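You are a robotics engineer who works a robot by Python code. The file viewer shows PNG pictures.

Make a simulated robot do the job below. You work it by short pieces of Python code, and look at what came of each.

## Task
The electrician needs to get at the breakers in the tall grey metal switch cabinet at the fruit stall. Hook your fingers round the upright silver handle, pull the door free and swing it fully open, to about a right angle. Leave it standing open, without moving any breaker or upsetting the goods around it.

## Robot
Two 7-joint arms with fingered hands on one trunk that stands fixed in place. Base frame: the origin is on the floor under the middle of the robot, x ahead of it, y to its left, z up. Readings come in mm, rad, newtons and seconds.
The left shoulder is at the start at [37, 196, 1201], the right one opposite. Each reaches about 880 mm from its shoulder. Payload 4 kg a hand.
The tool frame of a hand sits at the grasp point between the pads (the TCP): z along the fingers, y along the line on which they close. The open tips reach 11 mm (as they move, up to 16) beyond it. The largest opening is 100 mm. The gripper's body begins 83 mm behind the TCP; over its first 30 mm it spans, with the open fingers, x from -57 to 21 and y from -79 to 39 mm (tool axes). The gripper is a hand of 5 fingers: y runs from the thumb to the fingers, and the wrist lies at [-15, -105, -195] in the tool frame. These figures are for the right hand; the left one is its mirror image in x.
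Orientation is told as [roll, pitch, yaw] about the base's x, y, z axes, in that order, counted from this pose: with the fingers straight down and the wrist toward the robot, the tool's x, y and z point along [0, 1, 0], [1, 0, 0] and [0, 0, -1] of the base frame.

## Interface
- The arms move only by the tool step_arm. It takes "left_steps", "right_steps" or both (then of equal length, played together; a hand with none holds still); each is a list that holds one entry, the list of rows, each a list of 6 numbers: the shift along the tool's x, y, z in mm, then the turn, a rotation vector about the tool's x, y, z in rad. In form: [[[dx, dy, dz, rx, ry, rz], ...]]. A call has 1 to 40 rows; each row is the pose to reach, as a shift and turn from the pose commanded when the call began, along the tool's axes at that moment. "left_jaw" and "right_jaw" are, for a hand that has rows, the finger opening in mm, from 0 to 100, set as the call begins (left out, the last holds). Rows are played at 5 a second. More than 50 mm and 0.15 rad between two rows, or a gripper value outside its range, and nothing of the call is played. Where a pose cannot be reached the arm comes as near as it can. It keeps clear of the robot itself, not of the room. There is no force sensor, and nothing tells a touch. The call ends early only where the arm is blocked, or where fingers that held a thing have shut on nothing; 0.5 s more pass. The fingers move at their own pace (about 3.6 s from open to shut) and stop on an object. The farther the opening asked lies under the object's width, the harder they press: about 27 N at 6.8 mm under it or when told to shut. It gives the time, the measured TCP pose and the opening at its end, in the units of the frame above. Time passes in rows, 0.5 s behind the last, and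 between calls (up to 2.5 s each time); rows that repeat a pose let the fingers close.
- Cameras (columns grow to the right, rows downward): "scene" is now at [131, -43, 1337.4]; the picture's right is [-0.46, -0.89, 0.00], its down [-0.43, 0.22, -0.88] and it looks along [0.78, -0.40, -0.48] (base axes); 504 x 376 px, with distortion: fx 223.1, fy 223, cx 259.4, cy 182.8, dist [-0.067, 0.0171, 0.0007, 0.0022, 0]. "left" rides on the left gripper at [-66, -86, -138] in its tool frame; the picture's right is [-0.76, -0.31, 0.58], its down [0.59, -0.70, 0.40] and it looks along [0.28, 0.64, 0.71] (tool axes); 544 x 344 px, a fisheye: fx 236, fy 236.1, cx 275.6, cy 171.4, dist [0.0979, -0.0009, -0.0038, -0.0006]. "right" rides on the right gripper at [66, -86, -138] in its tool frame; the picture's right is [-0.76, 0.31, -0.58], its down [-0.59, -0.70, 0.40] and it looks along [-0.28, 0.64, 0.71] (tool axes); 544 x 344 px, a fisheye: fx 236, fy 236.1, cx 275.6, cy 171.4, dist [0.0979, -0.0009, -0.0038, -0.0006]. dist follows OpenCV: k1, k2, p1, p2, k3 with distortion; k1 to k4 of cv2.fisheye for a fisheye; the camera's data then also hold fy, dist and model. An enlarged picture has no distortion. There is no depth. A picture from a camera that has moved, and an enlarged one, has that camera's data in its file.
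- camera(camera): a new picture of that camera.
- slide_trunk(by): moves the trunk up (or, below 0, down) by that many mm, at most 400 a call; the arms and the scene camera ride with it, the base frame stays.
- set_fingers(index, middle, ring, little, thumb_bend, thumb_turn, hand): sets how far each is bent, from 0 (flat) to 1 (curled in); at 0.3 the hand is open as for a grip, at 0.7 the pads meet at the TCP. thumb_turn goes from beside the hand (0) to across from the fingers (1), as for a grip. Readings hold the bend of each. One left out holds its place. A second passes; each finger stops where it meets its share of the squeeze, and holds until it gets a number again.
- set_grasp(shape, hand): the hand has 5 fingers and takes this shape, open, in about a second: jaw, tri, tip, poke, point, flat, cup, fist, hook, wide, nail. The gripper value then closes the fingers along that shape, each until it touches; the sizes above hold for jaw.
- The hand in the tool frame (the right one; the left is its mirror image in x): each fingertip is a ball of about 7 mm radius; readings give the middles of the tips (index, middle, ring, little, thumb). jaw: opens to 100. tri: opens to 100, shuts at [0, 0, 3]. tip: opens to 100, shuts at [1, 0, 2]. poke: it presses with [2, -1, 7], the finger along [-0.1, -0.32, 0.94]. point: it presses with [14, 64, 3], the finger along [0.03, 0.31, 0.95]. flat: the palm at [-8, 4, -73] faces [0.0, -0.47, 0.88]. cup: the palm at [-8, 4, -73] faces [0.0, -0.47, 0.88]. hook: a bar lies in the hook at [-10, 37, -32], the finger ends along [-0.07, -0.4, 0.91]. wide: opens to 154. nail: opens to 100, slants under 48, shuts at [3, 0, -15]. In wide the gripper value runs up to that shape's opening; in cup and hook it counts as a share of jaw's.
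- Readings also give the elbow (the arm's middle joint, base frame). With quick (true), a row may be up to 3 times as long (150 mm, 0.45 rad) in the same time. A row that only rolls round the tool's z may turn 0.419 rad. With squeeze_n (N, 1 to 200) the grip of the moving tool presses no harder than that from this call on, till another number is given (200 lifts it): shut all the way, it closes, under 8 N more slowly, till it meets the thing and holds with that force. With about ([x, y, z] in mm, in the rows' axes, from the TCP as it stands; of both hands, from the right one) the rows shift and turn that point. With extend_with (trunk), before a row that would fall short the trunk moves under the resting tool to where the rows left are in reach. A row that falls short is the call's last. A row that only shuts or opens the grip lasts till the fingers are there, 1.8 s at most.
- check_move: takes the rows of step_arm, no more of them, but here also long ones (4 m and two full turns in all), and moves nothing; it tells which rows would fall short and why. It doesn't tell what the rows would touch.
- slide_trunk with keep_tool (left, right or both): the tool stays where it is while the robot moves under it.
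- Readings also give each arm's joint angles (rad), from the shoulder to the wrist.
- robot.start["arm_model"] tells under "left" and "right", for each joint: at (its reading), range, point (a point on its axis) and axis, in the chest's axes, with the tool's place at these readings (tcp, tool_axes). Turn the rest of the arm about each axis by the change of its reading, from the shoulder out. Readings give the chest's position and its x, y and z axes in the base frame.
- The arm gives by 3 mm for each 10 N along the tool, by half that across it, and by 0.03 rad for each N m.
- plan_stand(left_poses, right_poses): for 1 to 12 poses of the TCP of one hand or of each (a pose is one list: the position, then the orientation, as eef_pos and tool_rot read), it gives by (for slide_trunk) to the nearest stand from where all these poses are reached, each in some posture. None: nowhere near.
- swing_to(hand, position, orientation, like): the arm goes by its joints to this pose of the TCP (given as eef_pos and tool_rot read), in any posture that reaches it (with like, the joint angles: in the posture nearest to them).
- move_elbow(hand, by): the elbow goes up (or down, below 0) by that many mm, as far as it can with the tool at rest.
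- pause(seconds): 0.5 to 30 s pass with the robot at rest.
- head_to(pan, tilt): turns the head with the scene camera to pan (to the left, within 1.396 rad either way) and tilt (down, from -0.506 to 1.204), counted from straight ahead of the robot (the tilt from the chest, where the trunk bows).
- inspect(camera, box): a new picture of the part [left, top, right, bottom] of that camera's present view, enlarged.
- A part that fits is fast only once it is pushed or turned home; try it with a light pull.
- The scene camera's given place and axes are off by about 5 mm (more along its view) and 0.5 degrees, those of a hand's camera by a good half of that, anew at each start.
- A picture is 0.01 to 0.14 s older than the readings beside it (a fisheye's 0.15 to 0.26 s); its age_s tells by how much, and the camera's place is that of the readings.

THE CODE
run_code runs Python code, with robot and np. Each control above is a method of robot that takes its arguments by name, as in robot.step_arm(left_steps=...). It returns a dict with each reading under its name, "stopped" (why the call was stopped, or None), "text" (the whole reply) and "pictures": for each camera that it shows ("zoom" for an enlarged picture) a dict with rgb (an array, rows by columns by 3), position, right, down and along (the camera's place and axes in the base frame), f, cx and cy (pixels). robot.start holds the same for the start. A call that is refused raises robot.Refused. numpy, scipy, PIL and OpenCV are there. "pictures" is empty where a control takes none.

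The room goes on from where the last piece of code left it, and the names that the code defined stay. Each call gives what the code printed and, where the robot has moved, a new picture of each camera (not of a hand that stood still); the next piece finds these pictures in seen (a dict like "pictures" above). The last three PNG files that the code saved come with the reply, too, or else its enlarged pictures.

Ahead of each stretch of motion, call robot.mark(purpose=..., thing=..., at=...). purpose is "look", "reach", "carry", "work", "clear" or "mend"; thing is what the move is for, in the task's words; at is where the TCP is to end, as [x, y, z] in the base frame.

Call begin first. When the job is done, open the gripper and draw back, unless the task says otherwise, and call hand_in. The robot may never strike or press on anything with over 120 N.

Request:
begin()

```text
The code runs in /workdir/runs/start0.
clock: 0.0
left_eef_pos: [543.7, -14.8, 1239.5]
left_tool_rot: [0.001, 0.0, 0.0]
left_gripper_width: 99.9
left_shape: jaw
left_bend: [0.3, 0.3, 0.3, 0.3, 0.3, 0.98]
left_fingertips: [[-5.3, 54.8, -0.2], [10.7, 56.7, 4.3], [27.8, 57.5, 0.3], [42.8, 53.1, -20.7], [0.5, -58.3, 3.0]]
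left_joint angles: [1.792, 0.276, -1.072, 1.6, 1.091, -1.902, 1.124]
left_elbow: [369.0, 263.3, 1270.8]
right_eef_pos: [427.1, -380.2, 1216.4]
right_tool_rot: [0.001, 0.0, -0.001]
right_gripper_width: 100.0
right_shape: jaw
right_bend: [0.3, 0.3, 0.3, 0.3, 0.3, 0.98]
right_fingertips: [[6.3, 55.2, 0.5], [-10.8, 58.1, 4.1], [-28.4, 56.6, -0.1], [-42.3, 52.5, -20.8], [0.4, -58.4, 2.9]]
right_joint angles: [1.134, 1.248, -0.241, 2.007, 1.384, -1.878, 0.515]
right_elbow: [152.3, -519.0, 1172.1]
trunk travel left (down, up): [-399.0, 348.0]
chest position: [18.8, -1.4, 1202.2]
chest axes: [[0.9983, -0.0005, -0.0587], [0.0005, 1.0, 0.0001], [0.0587, -0.0002, 0.9983]]
head pan, tilt: [-0.473, 0.504]
at 0 s; pictures: scene, right, left
```

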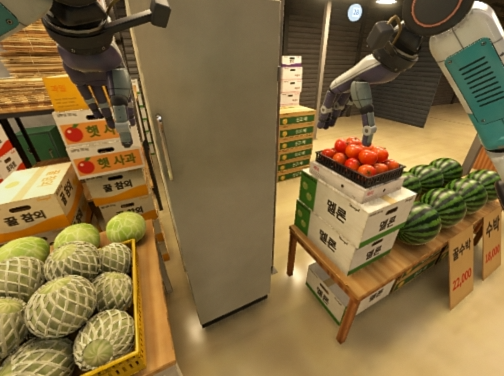

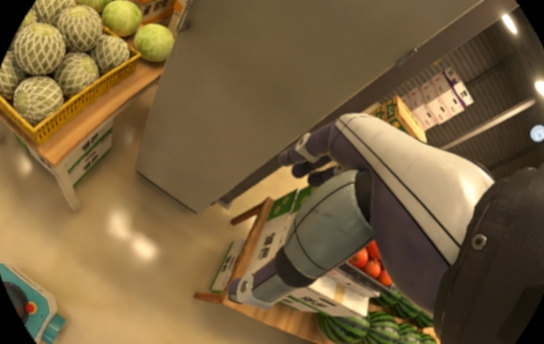

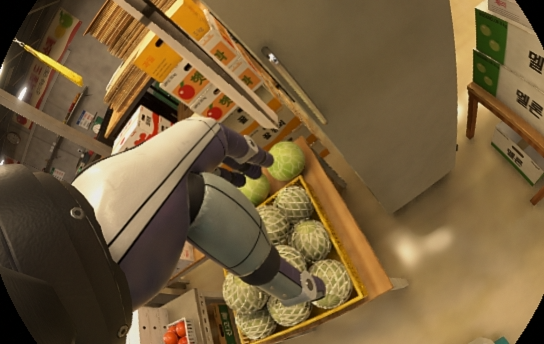

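```python
import cv2, json
from PIL import Image
S=robot.start
print({k:v for k,v in S.items() if k not in('pictures','text')})
for k,p in S['pictures'].items():
    print(k,{a:b for a,b in p.items() if a!='rgb'})
def save(p,n,s=1):
    im=Image.fromarray(np.asarray(p['rgb']).astype(np.uint8))
    im.resize((im.width*s,im.height*s),Image.LANCZOS).save(n)
z1=robot.inspect(camera='scene',box=[120,100,210,190])['pictures']['zoom']
z2=robot.inspect(camera='left',box=[240,30,350,140])['pictures']['zoom']
for p in (z1,z2): print({a:b for a,b in p.items() if a!='rgb'},p['rgb'].shape)
save(z1,'z1.png');save(z2,'z2.png');save(S['pictures']['scene'],'s.png',3)
```

```text
{'stopped': None, 'clock': 0.0, 'left_eef_pos': [543.7, -14.8, 1239.5], 'left_tool_rot': [0.001, 0.0, 0.0], 'left_gripper_width': 99.9, 'left_shape': 'jaw', 'left_bend': [0.3, 0.3, 0.3, 0.3, 0.3, 0.98], 'left_fingertips': [[-5.3, 54.8, -0.2], [10.7, 56.7, 4.3], [27.8, 57.5, 0.3], [42.8, 53.1, -20.7], [0.5, -58.3, 3.0]], 'left_joint angles': [1.792, 0.276, -1.072, 1.6, 1.091, -1.902, 1.124], 'left_elbow': [369.0, 263.3, 1270.8], 'right_eef_pos': [427.1, -380.2, 1216.4], 'right_tool_rot': [0.001, 0.0, -0.001], 'right_gripper_width': 100.0, 'right_shape': 'jaw', 'right_bend': [0.3, 0.3, 0.3, 0.3, 0.3, 0.98], 'right_fingertips': [[6.3, 55.2, 0.5], [-10.8, 58.1, 4.1], [-28.4, 56.6, -0.1], [-42.3, 52.5, -20.8], [0.4, -58.4, 2.9]], 'right_joint angles': [1.134, 1.248, -0.241, 2.007, 1.384, -1.878, 0.515], 'right_elbow': [152.3, -519.0, 1172.1], 'trunk travel left (down, up)': [-399.0, 348.0], 'chest position': [18.8, -1.4, 1202.2], 'chest axes': [[0.9983, -0.0005, -0.0587], [0.0005, 1.0, 0.0001], [0.0587, -0.0002, 0.9983]], 'head pan, tilt': [-0.473, 0.504], 'arm_model': {'left': {'at': [1.79158, 0.27559, -1.07146, 1.60117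, 1.08996, -1.90293, 1.12434], 'range': [[-1.15192, 2.96706], [-0.40143, 2.56563], [-2.56563, 2.56563], [0.03491, 2.51327], [-2.86234, 2.86234], [-2.00713, 2.00713], [-3.00197, 3.00197]], 'point': [[19.5, 125.4, 0.3], [19.5, 196.3, 0.3], [116.2, 224.4, 22.0], [345.6, 264.1, 88.5], [384.3, 185.1, 147.4], [405.8, 1.5, 257.9], [441.4, 1.4, 216.0]], 'axis': [[0.0, -1.0, 0.0001], [-0.2195, 0.0001, 0.9756], [-0.9388, -0.2722, -0.2111], [0.3198, -0.4608, -0.8279], [-0.0995, 0.8526, -0.513], [-0.6875, -0.4316, -0.584], [-0.6475, 0.0004, 0.762]], 'slides': [False, False, False, False, False, False, False], 'tcp': [522.2, -13.6, 69.5], 'tool_axes': [[0.0004, 1.0, -0.0002], [0.9983, -0.0004, 0.0585], [0.0585, -0.0002, -0.9983]]}, 'right': {'at': [1.13446, 1.24791, -0.2412, 2.00765, 1.38405, -1.87832, 0.51557], 'range': [[-1.15192, 2.96706], [-0.40143, 2.56563], [-2.56563, 2.56563], [0.03491, 2.51327], [-2.86234, 2.86234], [-2.00713, 2.00713], [-3.00197, 3.00197]], 'point': [[19.5, -125.1, 0.3], [19.5, -196.0, 0.3], [49.1, -293.7, -13.5], [136.9, -519.2, -21.8], [197.0, -496.7, 62.5], [290.9, -395.5, 227.8], [326.5, -395.5, 185.9]], 'axis': [[0.0, -1.0, 0.0001], [-0.4222, -0.0001, -0.9065], [0.2876, -0.9483, -0.1339], [-0.7339, -0.308, 0.6054], [0.4359, 0.4699, 0.7676], [0.3757, -0.87, 0.3193], [0.6475, -0.0001, -0.762]], 'slides': [False, False, False, False, False, False, False], 'tcp': [407.3, -380.5, 39.3], 'tool_axes': [[0.0, 1.0, -0.0001], [0.9983, 0.0, 0.0586], [0.0586, -0.0001, -0.9983]]}}}
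scene {'position': array([ 131. ,  -43. , 1337.4]), 'right': array([-4.554e-01, -8.903e-01,  1.000e-04]), 'down': array([-0.4306,  0.2202, -0.8753]), 'along': array([ 0.7793, -0.3986, -0.4836]), 'f': 223.1, 'cx': 259.4, 'cy': 182.8, 'fy': 223.0, 'dist': array([-0.067 ,  0.0171,  0.0007,  0.0022,  0.    ]), 'model': 'radial', 'age_s': 0.112}
right {'position': array([ 340.6, -314.4, 1353.8]), 'right': array([ 0.3077, -0.7566,  0.5769]), 'down': array([-0.7037, -0.5891, -0.3973]), 'along': array([ 0.6404, -0.2836, -0.7138]), 'f': 236.0, 'cx': 275.6, 'cy': 171.4, 'fy': 236.1, 'dist': array([ 0.0979, -0.0009, -0.0038, -0.0006]), 'model': 'fisheye', 'age_s': 0.218}
left {'position': array([ 457.9,  -80.3, 1378.6]), 'right': array([-0.3069, -0.757 , -0.5769]), 'down': array([-0.7034,  0.5887, -0.3983]), 'along': array([ 0.6412,  0.2835, -0.7131]), 'f': 236.0, 'cx': 275.6, 'cy': 171.4, 'fy': 236.1, 'dist': array([ 0.0979, -0.0009, -0.0038, -0.0006]), 'model': 'fisheye', 'age_s': 0.188}
{'position': array([ 131. ,  -43. , 1337.4]), 'right': array([-4.554e-01, -8.903e-01,  1.000e-04]), 'down': array([-0.4306,  0.2202, -0.8753]), 'along': array([ 0.7793, -0.3986, -0.4836]), 'f': 899.4, 'cx': 643.9, 'cy': 346.9, 'age_s': 0.112} (376, 504, 3)
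{'position': array([ 457.9,  -80.3, 1378.6]), 'right': array([-0.3069, -0.757 , -0.5769]), 'down': array([-0.7034,  0.5887, -0.3983]), 'along': array([ 0.6412,  0.2835, -0.7131]), 'f': 1009.0, 'cx': 176.7, 'cy': 678.8, 'age_s': 0.188} (544, 544, 3)
at 0 s; pictures: z1.png, z2.png, s.png
```

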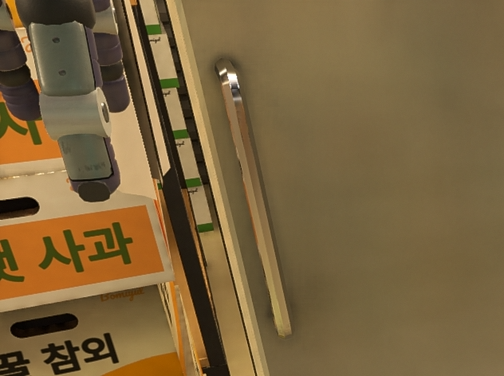

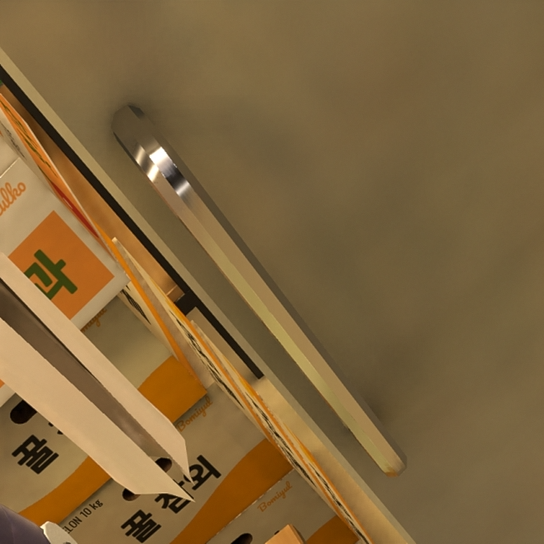

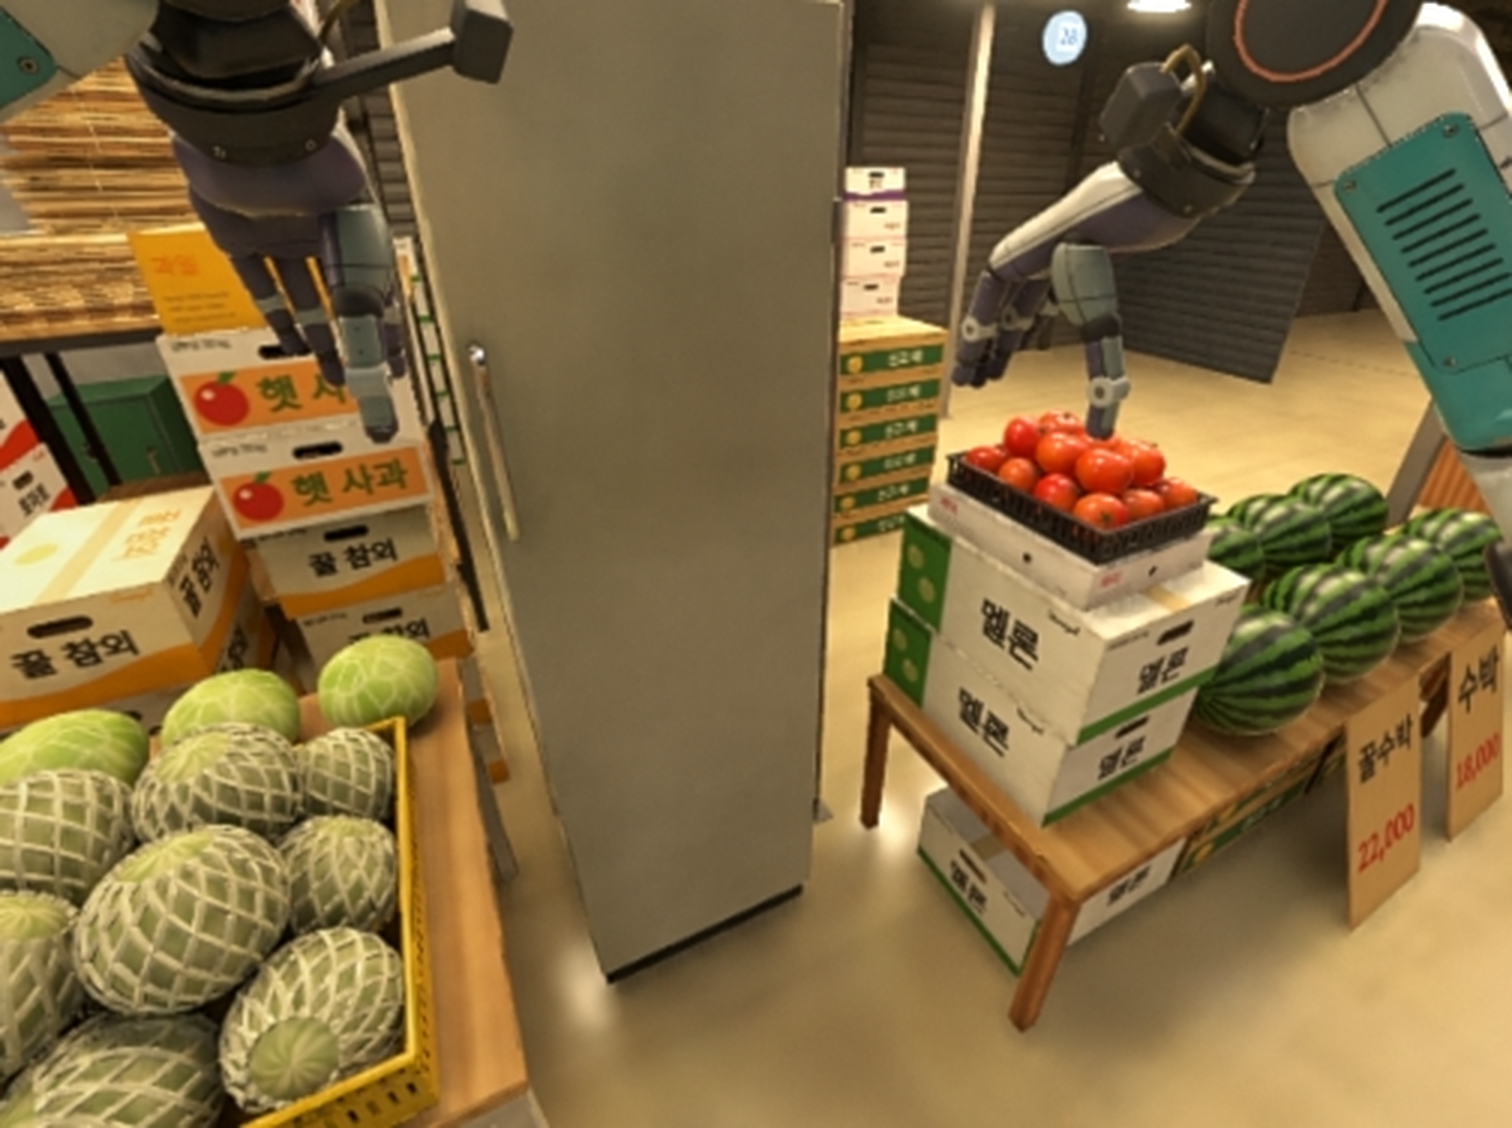

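```python
def ray(p,u,v):
    K=np.array([[p['f'],0,p['cx']],[0,p.get('fy',p['f']),p['cy']],[0,0,1]])
    pt=np.array([[[u,v]]],float)
    m=p.get('model')
    if m=='fisheye': n=cv2.fisheye.undistortPoints(pt,K,np.array(p['dist']))[0,0]
    elif m: n=cv2.undistortPointsIter(pt,K,np.array(p['dist']),None,None,(3,100,1e-9))[0,0]
    else: n=[(u-p['cx'])/p['f'],(v-p['cy'])/p['f']]
    d=n[0]*p['right']+n[1]*p['down']+p['along']
    return np.array(p['position']),d/np.linalg.norm(d)
def proj(p,X):
    X=np.atleast_2d(X)-p['position']
    c=np.stack([X@p['right'],X@p['down'],X@p['along']],1)
    K=np.array([[p['f'],0,p['cx']],[0,p.get('fy',p['f']),p['cy']],[0,0,1]])
    m=p.get('model')
    if m=='fisheye': return cv2.fisheye.projectPoints(c[:,None],np.zeros(3),np.zeros(3),K,np.array(p['dist']))[0][:,0]
    return cv2.projectPoints(c[:,None],np.zeros(3),np.zeros(3),K,np.array(p['dist']) if m else np.zeros(5))[0][:,0]
def tri(*rs):
    A=np.zeros((3,3));b=np.zeros(3)
    for o,d in rs:
        M=np.eye(3)-np.outer(d,d);A+=M;b+=M@o
    X=np.linalg.solve(A,b)
    return X.round(1),[round(float(np.linalg.norm(np.cross(X-o,d))),1) for o,d in rs]
def onz(r,z):
    o,d=r;return (o+d*(z-o[2])/d[2]).round(1)
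P0=S['pictures']
print('top foot',tri(ray(z1,224,65),ray(z2,127,116)))
print('bottom',tri(ray(z1,284,335),ray(z2,397,472)))
print('BL',tri(ray(P0['scene'],610/3,981/3),ray(P0['left'],394,213),ray(P0['right'],136,172)))
print('BR',tri(ray(P0['scene'],806/3,885/3),ray(P0['left'],454,171),ray(P0['right'],196,212)))
print(onz(ray(P0['scene'],610/3,982/3),0),onz(ray(P0['scene'],802/3,893/3),0))
za=robot.inspect(camera='scene',box=[185,265,290,343])['pictures']['zoom']
zb=robot.inspect(camera='scene',box=[230,20,330,120])['pictures']['zoom']
zc=robot.inspect(camera='right',box=[360,0,470,110])['pictures']['zoom']
save(za,'za.png',2);save(zb,'zb.png',2);save(zc,'zc.png',2)
```

```text
top foot (array([ 861.5,  -80. , 1201.2]), [3.3, 3.3])
bottom (array([ 814. ,  -78.2, 1003.7]), [3.3, 3.3])
BL (array([863.1, -78.7,  65.9]), [12.1, 17.2, 5.2])
BR (array([ 849.2, -473.2,  108.6]), [5.0, 5.2, 6.2])
[895.  -67.8   0. ] [ 894.7 -490.3    0. ]
at 0 s; pictures: za.png, zb.png, zc.png
```

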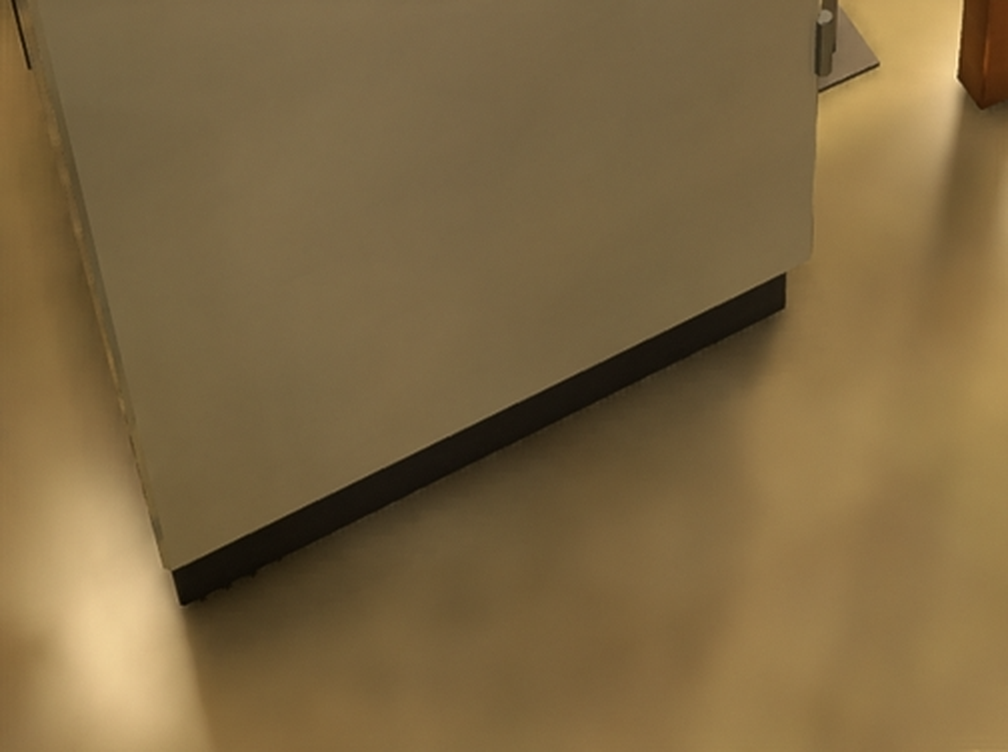

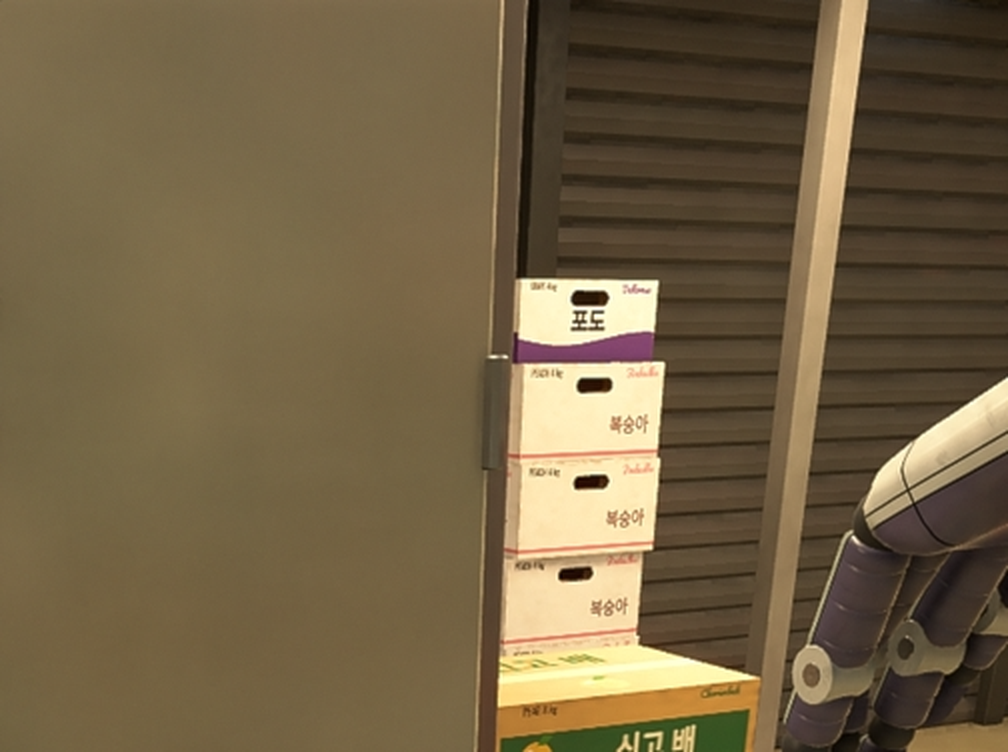

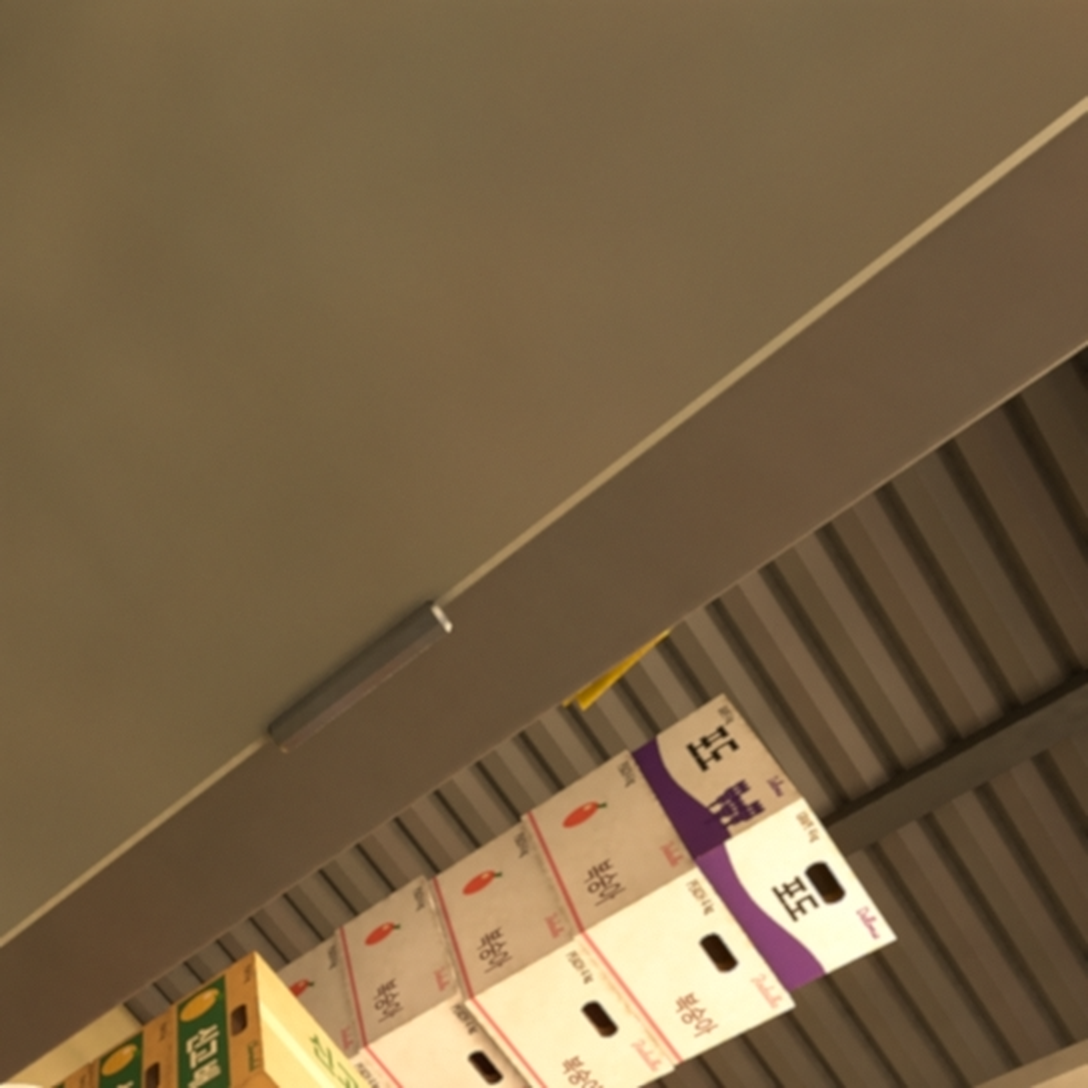

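```python
print('hinge top',tri(ray(zb,496/2,357/2),ray(zc,441/2,617/2)))
print('hinge bot',tri(ray(zb,492/2,469/2),ray(zc,277/2,738/2)))
print('plinth',onz(ray(za,182/2,604/2),0),onz(ray(za,786/2,307/2),0))
for X in ([860,-80,1200],[820,-80,1180],[820,-80,1000],[860,-80,990]): print(proj(P0['right'],X))
zd=robot.inspect(camera='right',box=[160,0,250,60])['pictures']['zoom']
ze=robot.inspect(camera='right',box=[120,140,230,230])['pictures']['zoom']
zf=robot.inspect(camera='left',box=[370,130,480,240])['pictures']['zoom']
save(zd,'zd.png',2);save(ze,'ze.png',2);save(zf,'zf.png',2)
```

```text
hinge top (array([ 895.7, -513.8, 1323.8]), [0.2, 0.2])
hinge bot (array([ 888.1, -509.5, 1273.1]), [0.7, 0.7])
plinth [891.9 -62.2   0. ] [ 892.4 -490.5    0. ]
[[223.53095683 -45.52538806]]
[[209.05092095 -36.56332892]]
[[177.77057544  31.30417776]]
[[185.93218437  29.76306434]]
at 0 s; pictures: zd.png, ze.png, zf.png
```

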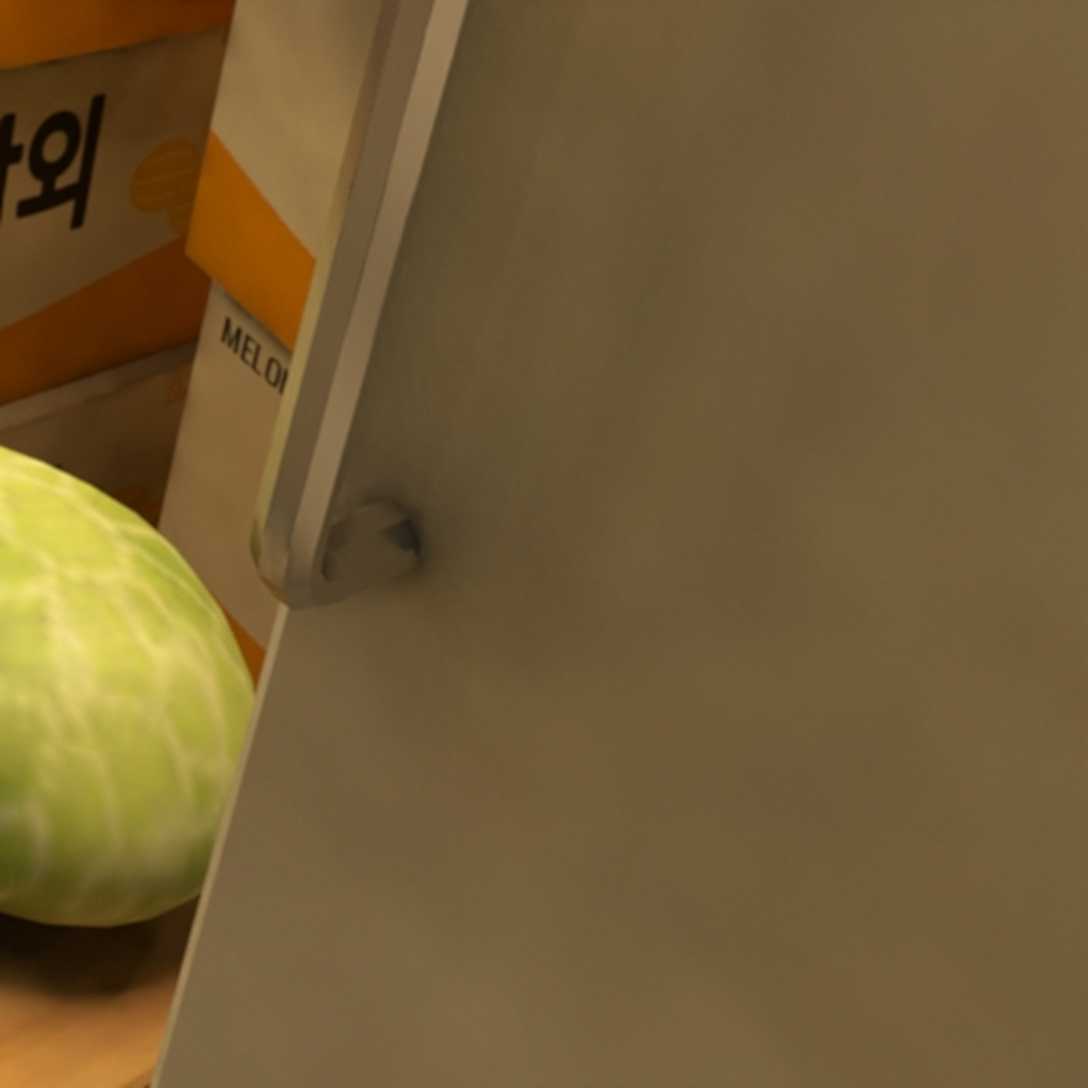

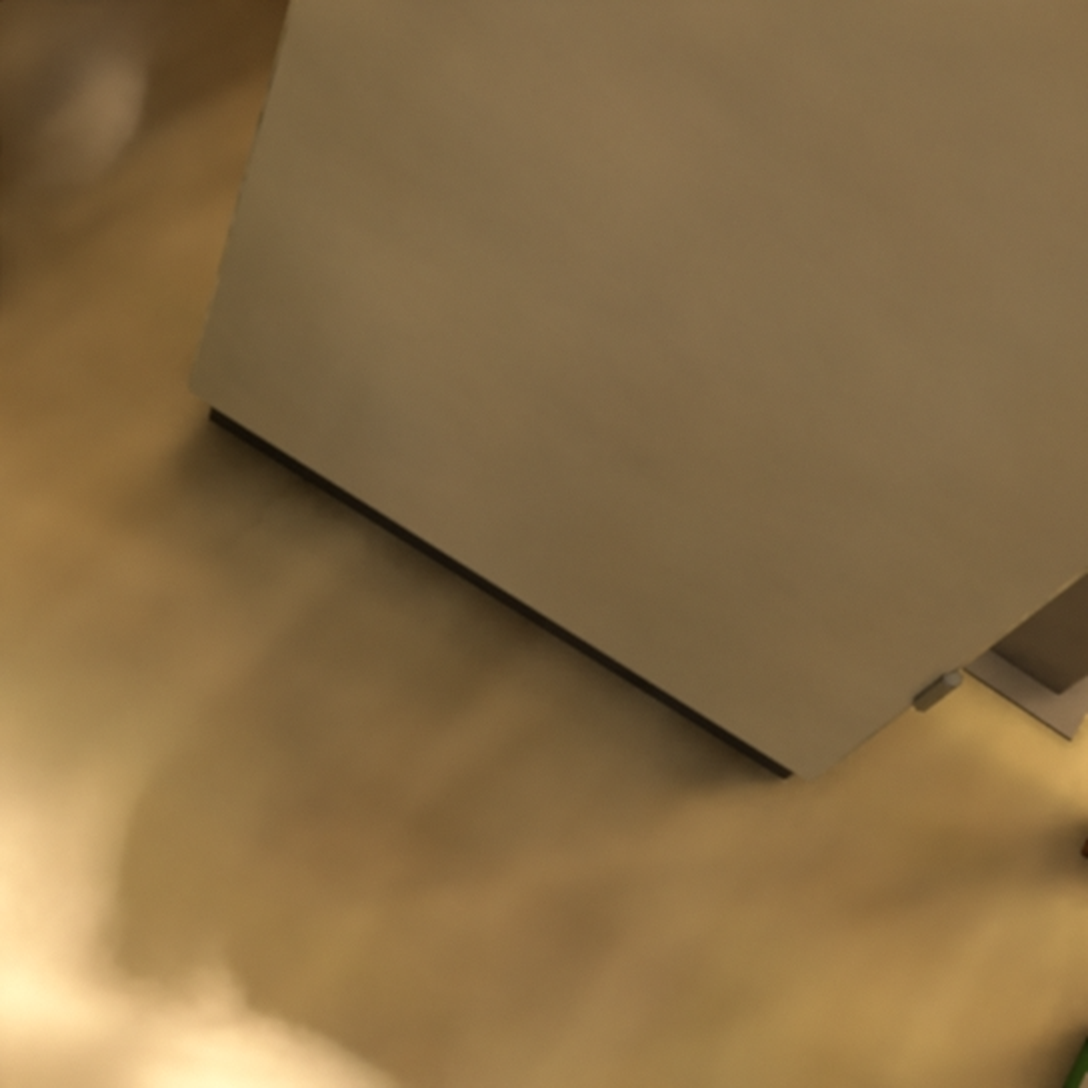

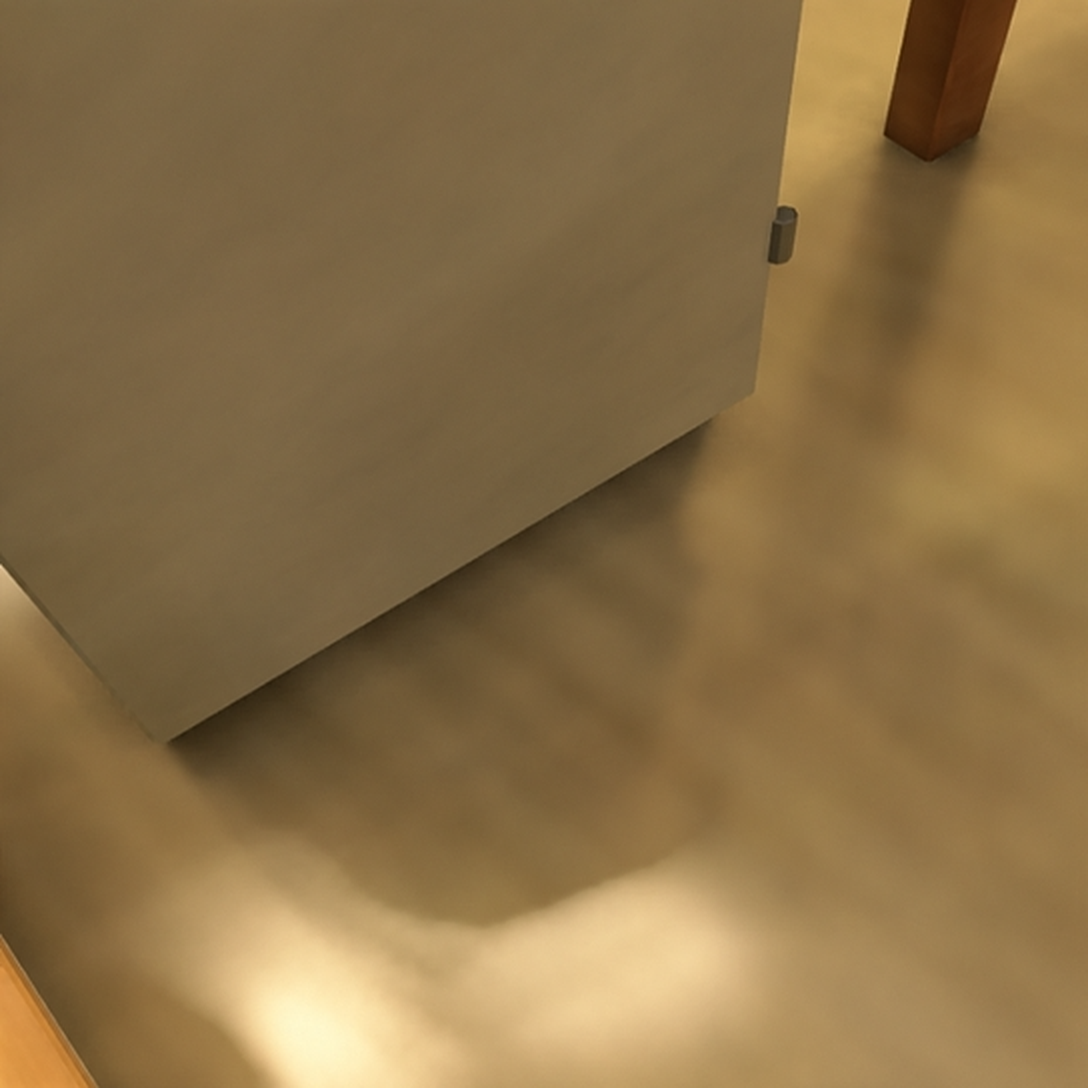

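```python
from scipy.optimize import least_squares
from scipy.spatial.transform import Rotation as Rot
obs={
'lht':[('s',za,412,8.5),('r',ze,477,338.5),('l',zf,393,106.5)],
'lhb':[('s',za,411.5,35.5),('r',ze,460.5,352),('l',zf,390,129)],
'BL':[('s',za,83.5,285.5),('r',ze,95,195),('l',zf,82,372)],
'BR':[('s',za,405.5,129.5),('r',ze,403,390),('l',zf,377,195.5)],
'pL':[('s',za,91,302),('r',ze,104.5,209)],
'pR':[('s',za,393,153.5),('r',ze,392,389)],
'hb':[('s',z1,283,329),('l',z2,393,463),('r',zd,145,287)],
'ht':[('s',z1,224,67),('l',z2,129,121)],
'hfb':[('r',zd,193,268)],
'uht':[('s',zb,248,178.5),('r',zc,220.5,308.5)],
'uhb':[('s',zb,246,234.5),('r',zc,138.5,369)],
}
for k,o in obs.items():
    if len(o)>1: print(k,tri(*[ray(p,u,v) for c,p,u,v in o]))
names=[k for k in obs]
X0=np.array([tri(*[ray(p,u,v) for c,p,u,v in obs[k]])[0] if len(obs[k])>1 else [860,-80,990] for k in names])
ci={'s':0,'l':1,'r':2}
def res(x):
    C=x[:18].reshape(3,6);X=dict(zip(names,x[18:].reshape(-1,3)));r=[]
    for k in names:
        for c,p,u,v in obs[k]:
            o,d=ray(p,u,v);e=C[ci[c]];o=o+e[:3];d=Rot.from_rotvec(e[3:]).apply(d)
            w=X[k]-o;r+=list(np.cross(w/np.linalg.norm(w),d)/(0.001 if k[0]!='h' else .002))
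    for i,s in enumerate([1,.55,.55]): r+=list(C[i,:3]/(4*s))+list(C[i,3:]/(.007*s))
    r+=[X['pL'][2],X['pR'][2],X['BL'][2]-X['BR'][2]]
    for k in('lhb','uht','uhb'): r+=list(X[k][:2]-X['lht'][:2])
    r+=list((X['ht']-X['hfb'])[:2]/2)
    t=X['BL']-X['BR'];t/=np.linalg.norm(t);n=np.cross(t,[0,0,1])
    r+=[(X['ht']-X['BL'])@n/2,(X['hb']-X['ht'])@t/2,(X['pL']-X['pR'])@n]
    return np.array(r)
sol=least_squares(res,np.r_[np.zeros(18),X0.ravel()],x_scale='jac')
print(sol.cost,sol.x[:18].reshape(3,6).round(4))
cov=np.linalg.inv(sol.jac.T@sol.jac);sd=np.sqrt(np.diag(cov))[18:].reshape(-1,3)
for k,x,s in zip(names,sol.x[18:].reshape(-1,3),sd):print(k,x.round(1),s.round(1))
```

```text
lht (array([ 861.4, -498. ,  327.8]), [4.4, 1.6, 5.3])
lhb (array([ 860.4, -497.8,  278.8]), [3.8, 1.6, 4.2])
BL (array([861.3, -63.6,  93. ]), [6.1, 1.1, 7.2])
BR (array([ 860. , -492.4,   98.2]), [3.2, 3.1, 6.1])
pL (array([892.3, -62.7,  -2.1]), [0.8, 0.8])
pR (array([ 889.8, -489.5,    3.9]), [0.5, 0.5])
hb (array([ 820.7,  -79.5, 1003.8]), [4.5, 3.2, 1.8])
ht (array([ 859.5,  -79.5, 1200.2]), [3.2, 3.2])
uht (array([ 895.7, -513.8, 1323.8]), [0.2, 0.2])
uhb (array([ 888.1, -509.5, 1273.1]), [0.7, 0.7])
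8.022725702192512 [[-3.9653e+00 -2.6944e+00 -2.2965e+00 -8.0000e-04 -2.6000e-03 -2.4000e-03]
 [-1.7400e-01  1.0706e+00  1.0740e+00  3.2000e-03  1.0000e-03 -9.0000e-04]
 [ 1.3734e+00 -2.5550e-01 -6.1140e-01 -2.8000e-03  6.0000e-04 -4.0000e-04]]
lht [ 863.7 -501.9  320.7] [4.4 3.  6.1]
lhb [ 863.6 -502.   270. ] [4.4 3.1 6.4]
BL [862.7 -65.   88.1] [4.5 2.8 7.3]
BR [ 863.  -496.5   88.2] [4.7 3.3 7.3]
pL [890.9 -67.9   0. ] [3.9 2.9 1. ]
pR [ 891.1 -495.2    0. ] [4.2 3.1 1. ]
hb [ 822.5  -80.9 1001.3] [4.2 2.1 3.2]
ht [ 862.3  -81.2 1198.9] [4.7 2.1 2. ]
hfb [862.  -80.5 997.1] [4.9 2.5 3.3]
uht [ 863.8 -502.2 1324.8] [4.5 3.  2. ]
uhb [ 863.8 -501.5 1275.7] [4.5 3.  1.9]
at 0 s; pictures: none, as the robot has not moved
```

```python
CE=sol.x[:18].reshape(3,6)
def cray(c,p,u,v):
    o,d=ray(p,u,v);e=CE[ci[c]];return o+e[:3],Rot.from_rotvec(e[3:]).apply(d)
edges=[('r',zd,385/2,0,1),('r',zd,468/2,0,-1),('r',zd,266/2,240,1),('r',zd,340/2,240,-1),('l',z2,236,283,1),('l',z2,273,283,-1),('s',z1,245,200,1),('s',z1,264,200,-1)]
def rb(x):
    r=[]
    for c,p,u,v,s in edges:
        o,d=cray(c,p,u,v);d=d[:2]/np.linalg.norm(d[:2]);n=np.array([-d[1],d[0]])
        r.append((o[:2]-x[:2])@n-s*x[2])
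    return r
b=least_squares(rb,[822,-81,7]);print('bar',b.x,b.fun.round(1))
sc=P0['scene']
print('table legs',onz(ray(sc,870/3,825/3),0),onz(ray(sc,1022/3,1028/3),0))
print('table corner',tri(ray(sc,1072/3,897/3),ray(P0['right'],222,301)))
for z in (800,850,900,950):print(z,onz(ray(sc,950/3,457/3),z),onz(ray(sc,1107/3,540/3),z),onz(ray(sc,1215/3,497/3),z))
zg=robot.inspect(camera='right',box=[310,210,420,320])['pictures']['zoom']
zh=robot.inspect(camera='scene',box=[300,120,420,220])['pictures']['zoom']
save(zg,'zg.png');save(zh,'zh.png',2)
R0=np.array([[0,1,0],[1,0,0],[0,0,-1.]]).T
def Rof(rpy): return Rot.from_euler('xyz',rpy).as_matrix()@R0
H=np.array([863.7,-502.]);B0=np.array([821.,-81.])
def bar(th):
    c,s=np.cos(th),np.sin(th);return H+np.array([[c,-s],[s,c]])@(B0-H)
def pose(thd,psid,bt=(-10,37,-32),z=1115):
    R=Rof([np.pi/2,0,np.radians(psid)]);return np.r_[bar(np.radians(thd)),z]-R@np.array(bt),R
for th,ps in[(0,-30),(30,-20),(60,0),(90,10),(90,20),(90,30)]:
    p,R=pose(th,ps,(-10,30,-48));w=p+R@[-15,-105,-195]
    print(th,ps,p.round(),w.round(),np.linalg.norm(w-[37,-196,1201]).round(),robot.plan_stand(right_poses=[list(p)+[np.pi/2,0,np.radians(ps)]])['text'])
```

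```text
bar [817.97850943 -80.53259627   6.1134594 ] [ 0.5  0.4 -0.1 -0.7 -1.1 -0.1  0.8  0.3]
table legs [ 975.5 -719.5    0. ] [ 470.9 -715.3    0. ]
table corner (array([ 460.8, -694.8,  426.7]), [0.2, 0.2])
800 [ 1197.4 -1016.5   800. ] [  766.4 -1003.7   800. ] [  791.5 -1353.5   800. ]
850 [1098.2 -925.9  850. ] [ 707.3 -914.3  850. ] [  730.1 -1231.5   850. ]
900 [ 999.  -835.4  900. ] [ 648.1 -824.9  900. ] [  668.6 -1109.6   900. ]
950 [ 899.7 -744.8  950. ] [ 589.  -735.5  950. ] [ 607.2 -987.7  950. ]
0 -30 [ 819.  -24. 1125.] [ 631. -141. 1110.] 603.0 by: -200.0
30 -20 [ 604. -103. 1125.] [ 439. -251. 1110.] 416.0 by: 0.0
60 0 [ 448. -280. 1125.] [ 343. -475. 1110.] 424.0 by: 0.0
90 10 [ 405. -503. 1125.] [ 335. -713. 1110.] 604.0 by: -100.0
90 20 [ 398. -510. 1125.] [ 366. -729. 1110.] 633.0 by: -100.0
90 30 [ 393. -518. 1125.] [ 399. -740. 1110.] 659.0 by: None
at 0 s; pictures: scene, zg.png, zh.png
```

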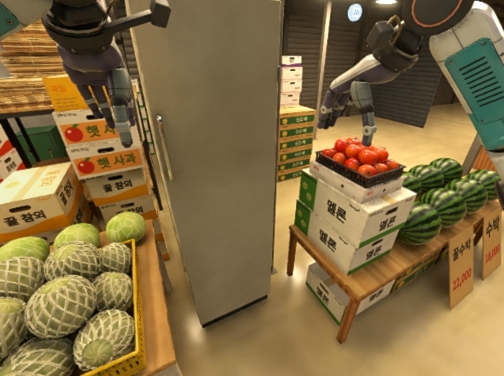

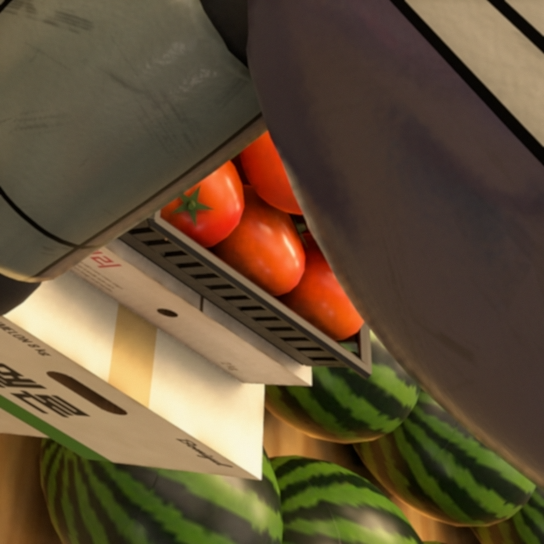

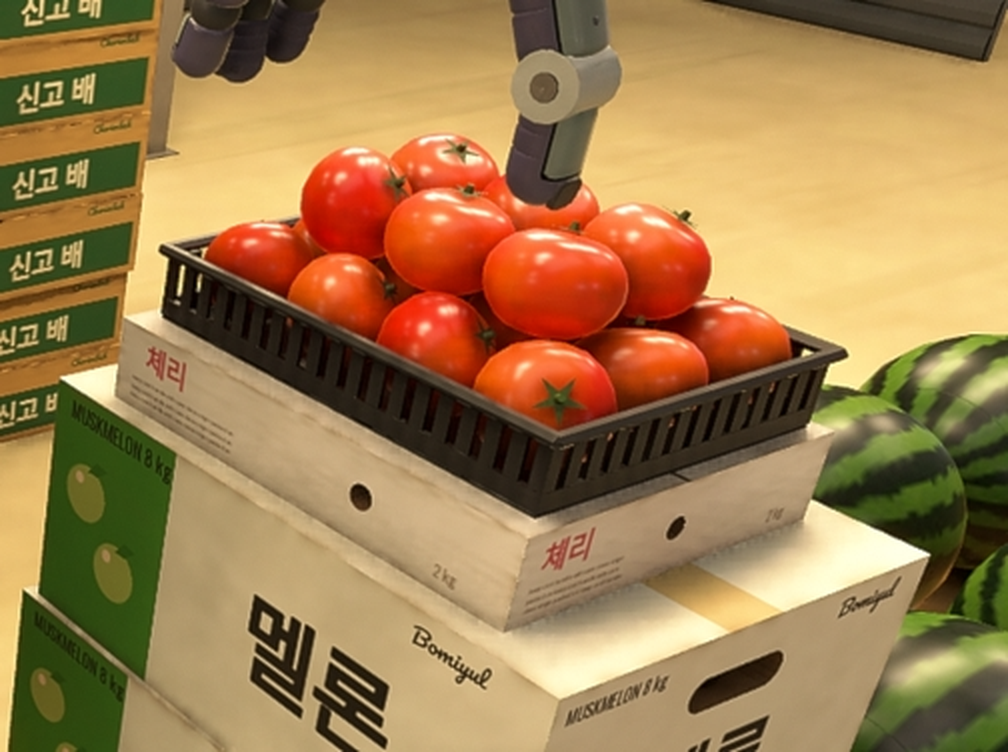

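```python
print('crate',tri(ray(zh,847/2,351/2),ray(zg,370,377)),tri(ray(zh,558/2,400/2),ray(zg,192,206)))
B0=np.array([818.,-80.5])
cur=(np.array(S['right_eef_pos']),Rof(S['right_tool_rot']))
def rows(ps,c=None):
    p0,Ra=c or cur
    return [[float(v) for v in np.r_[Ra.T@(p-p0),Rot.from_matrix(Ra.T@R).as_rotvec()]] for p,R in ps]
for ps0 in(-24,-32,-40):
  for z in (1115,):
    pre=pose(0,ps0,z=z);pre=(pre[0]+[-70,-60,0],pre[1])
    path=[pre,pose(0,ps0,z=z)]+[pose(t,ps0+(15-ps0)*t/90,(-10,32,-45),z) for t in range(0,91,10)]
    r=robot.check_move(right_steps=[rows(path)]);print(ps0,z,r['text'])
print([k for k in r])
```

```text
crate (array([ 600.9, -993.8,  948.8]), [3.5, 3.5]) (array([ 633.7, -796.2,  946.4]), [4.4, 4.4])
-24 1115 every row is in reach
right fingertips at the last pose, as now bent (base frame): [[453.0, -499.0, 1132.0], [454.0, -494.0, 1115.0], [455.0, -498.0, 1098.0], [456.0, -520.0, 1083.0], [343.0, -525.0, 1126.0]]
-32 1115 every row is in reach
right fingertips at the last pose, as now bent (base frame): [[453.0, -499.0, 1132.0], [454.0, -494.0, 1115.0], [455.0, -498.0, 1098.0], [456.0, -520.0, 1083.0], [343.0, -525.0, 1126.0]]
-40 1115 every row is in reach
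right fingertips at the last pose, as now bent (base frame): [[453.0, -499.0, 1132.0], [454.0, -494.0, 1115.0], [455.0, -498.0, 1098.0], [456.0, -520.0, 1083.0], [343.0, -525.0, 1126.0]]
['stopped', 'text', 'every row is in reach', 'right fingertips at the last pose, as now bent (base frame)', 'pictures']
at 0 s; pictures: scene
```

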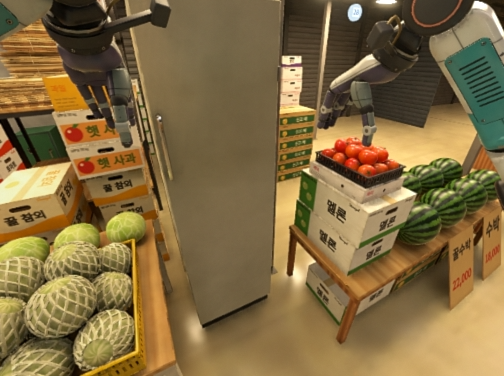

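```python
from scipy.spatial.transform import Slerp
def line(a,b,n,ease=True):
    sl=Slerp([0,1],Rot.from_matrix([a[1],b[1]]));out=[]
    for i in range(1,n+1):
        t=i/n
        if ease:t=0.5*t+0.5*(3*t*t-2*t**3)
        t=min(t,1)
        out.append((a[0]+(b[0]-a[0])*t,sl(t).as_matrix()))
    return out
def show(r):
    for k in('stopped','clock','right_eef_pos','right_tool_rot','right_gripper_width','right_bend','right_fingertips','right_joint angles','right_elbow','chest position'):print(k,r.get(k))
def go(ps,**kw):
    global cur,last
    last=robot.step_arm(right_steps=[rows(ps)],**kw);cur=ps[-1];show(last);print('aim',cur[0].round(1));return last
pre=pose(0,-27);pre=(pre[0]+[-45,-62,0],pre[1])
robot.mark(purpose='reach',thing='upright silver handle',at=[float(v) for v in pre[0]])
r=robot.set_grasp(shape='hook',hand='right');show(r)
zk=robot.inspect(camera='scene',box=[305,45,405,145])['pictures']['zoom'];save(zk,'zk.png',2)
cur0=cur
r=go(line(cur,pre,16))
```

```text
stopped None
clock 1.6
right_eef_pos [427.1, -380.2, 1216.4]
right_tool_rot [0.001, 0.0, -0.001]
right_gripper_width 40.0
right_bend [0.46, 0.37, 0.43, 0.53, 0.7, 0.13]
right_fingertips [[7.7, 43.7, -8.9], [-11.6, 50.4, -1.9], [-28.7, 44.7, -8.1], [-49.3, 33.8, -22.2], [49.9, 48.0, -40.1]]
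right_joint angles [1.134, 1.248, -0.241, 2.007, 1.384, -1.878, 0.515]
right_elbow [152.3, -519.0, 1172.1]
chest position [18.8, -1.4, 1202.2]
stopped None
clock 5.5
right_eef_pos [756.8, -99.6, 1123.5]
right_tool_rot [1.569, -0.001, -0.469]
right_gripper_width 40.0
right_bend [0.48, 0.41, 0.47, 0.58, 0.73, 0.14]
right_fingertips [[8.5, 41.3, -8.8], [-10.4, 45.2, -2.7], [-28.7, 38.8, -7.8], [-48.4, 29.2, -22.7], [49.6, 47.4, -38.3]]
right_joint angles [0.82, 0.284, -0.283, 1.407, 0.857, -0.543, 1.222]
right_elbow [287.8, -284.4, 979.9]
chest position [18.8, 0.0, 1202.8]
aim [ 754.6  -97.2 1125. ]
at 6 s; pictures: scene, right, zk.png
```

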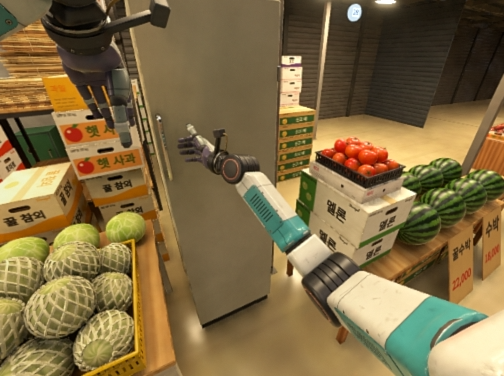

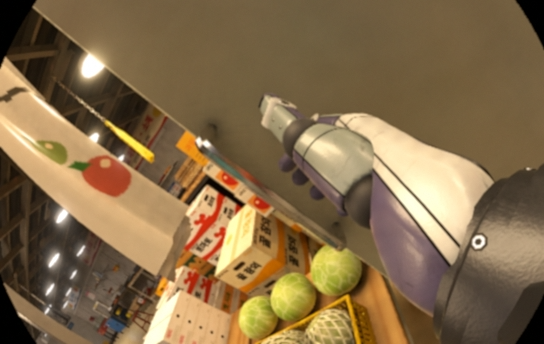

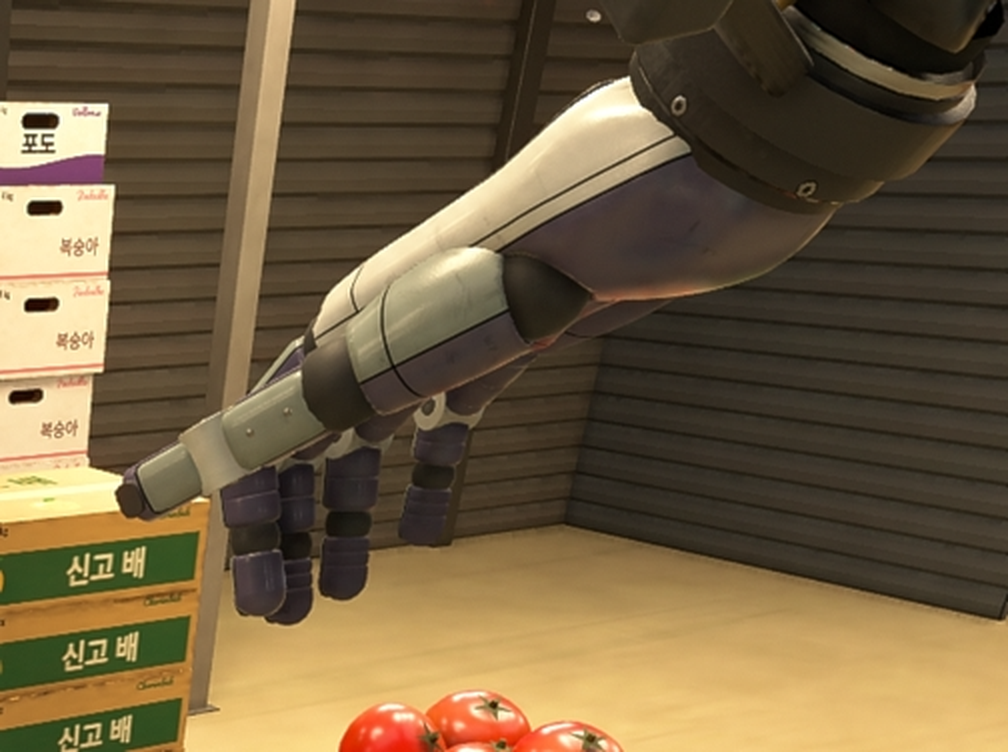

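```python
r=robot.camera(camera='left');L=r['pictures']['left'];print(r.get('right_eef_pos'),r['text'][:400])
def ann(p,n,s=2,extra=[]):
    im=cv2.resize(np.asarray(p['rgb']).astype(np.uint8),None,fx=s,fy=s,interpolation=cv2.INTER_CUBIC)
    pts=[(np.r_[B0,z],(255,0,0)) for z in range(1010,1200,30)]+[([863,-81,1199],(0,0,255)),([863,-81,997],(0,0,255))]
    pe=np.array(last['right_eef_pos']);Re=Rof(last['right_tool_rot'])
    pts+=[(pe+Re@t,(0,255,0)) for t in last['right_fingertips']]+extra
    for X,c in pts:
        u=(proj(p,np.array(X,float))[0]+.5)*s-.5
        if np.all(abs(u)<5000):cv2.circle(im,(int(round(u[0])),int(round(u[1]))),3,c,-1)
    Image.fromarray(im).save(n)
a1=robot.inspect(camera='right',box=[185,85,365,265])['pictures']['zoom']
a2=robot.inspect(camera='left',box=[250,20,410,180])['pictures']['zoom']
a3=robot.inspect(camera='scene',box=[145,105,245,185])['pictures']['zoom']
ann(a1,'a1.png');ann(a2,'a2.png');ann(a3,'a3.png')
```

```text
None taken
at 6 s; pictures: a1.png, a2.png, a3.png
```

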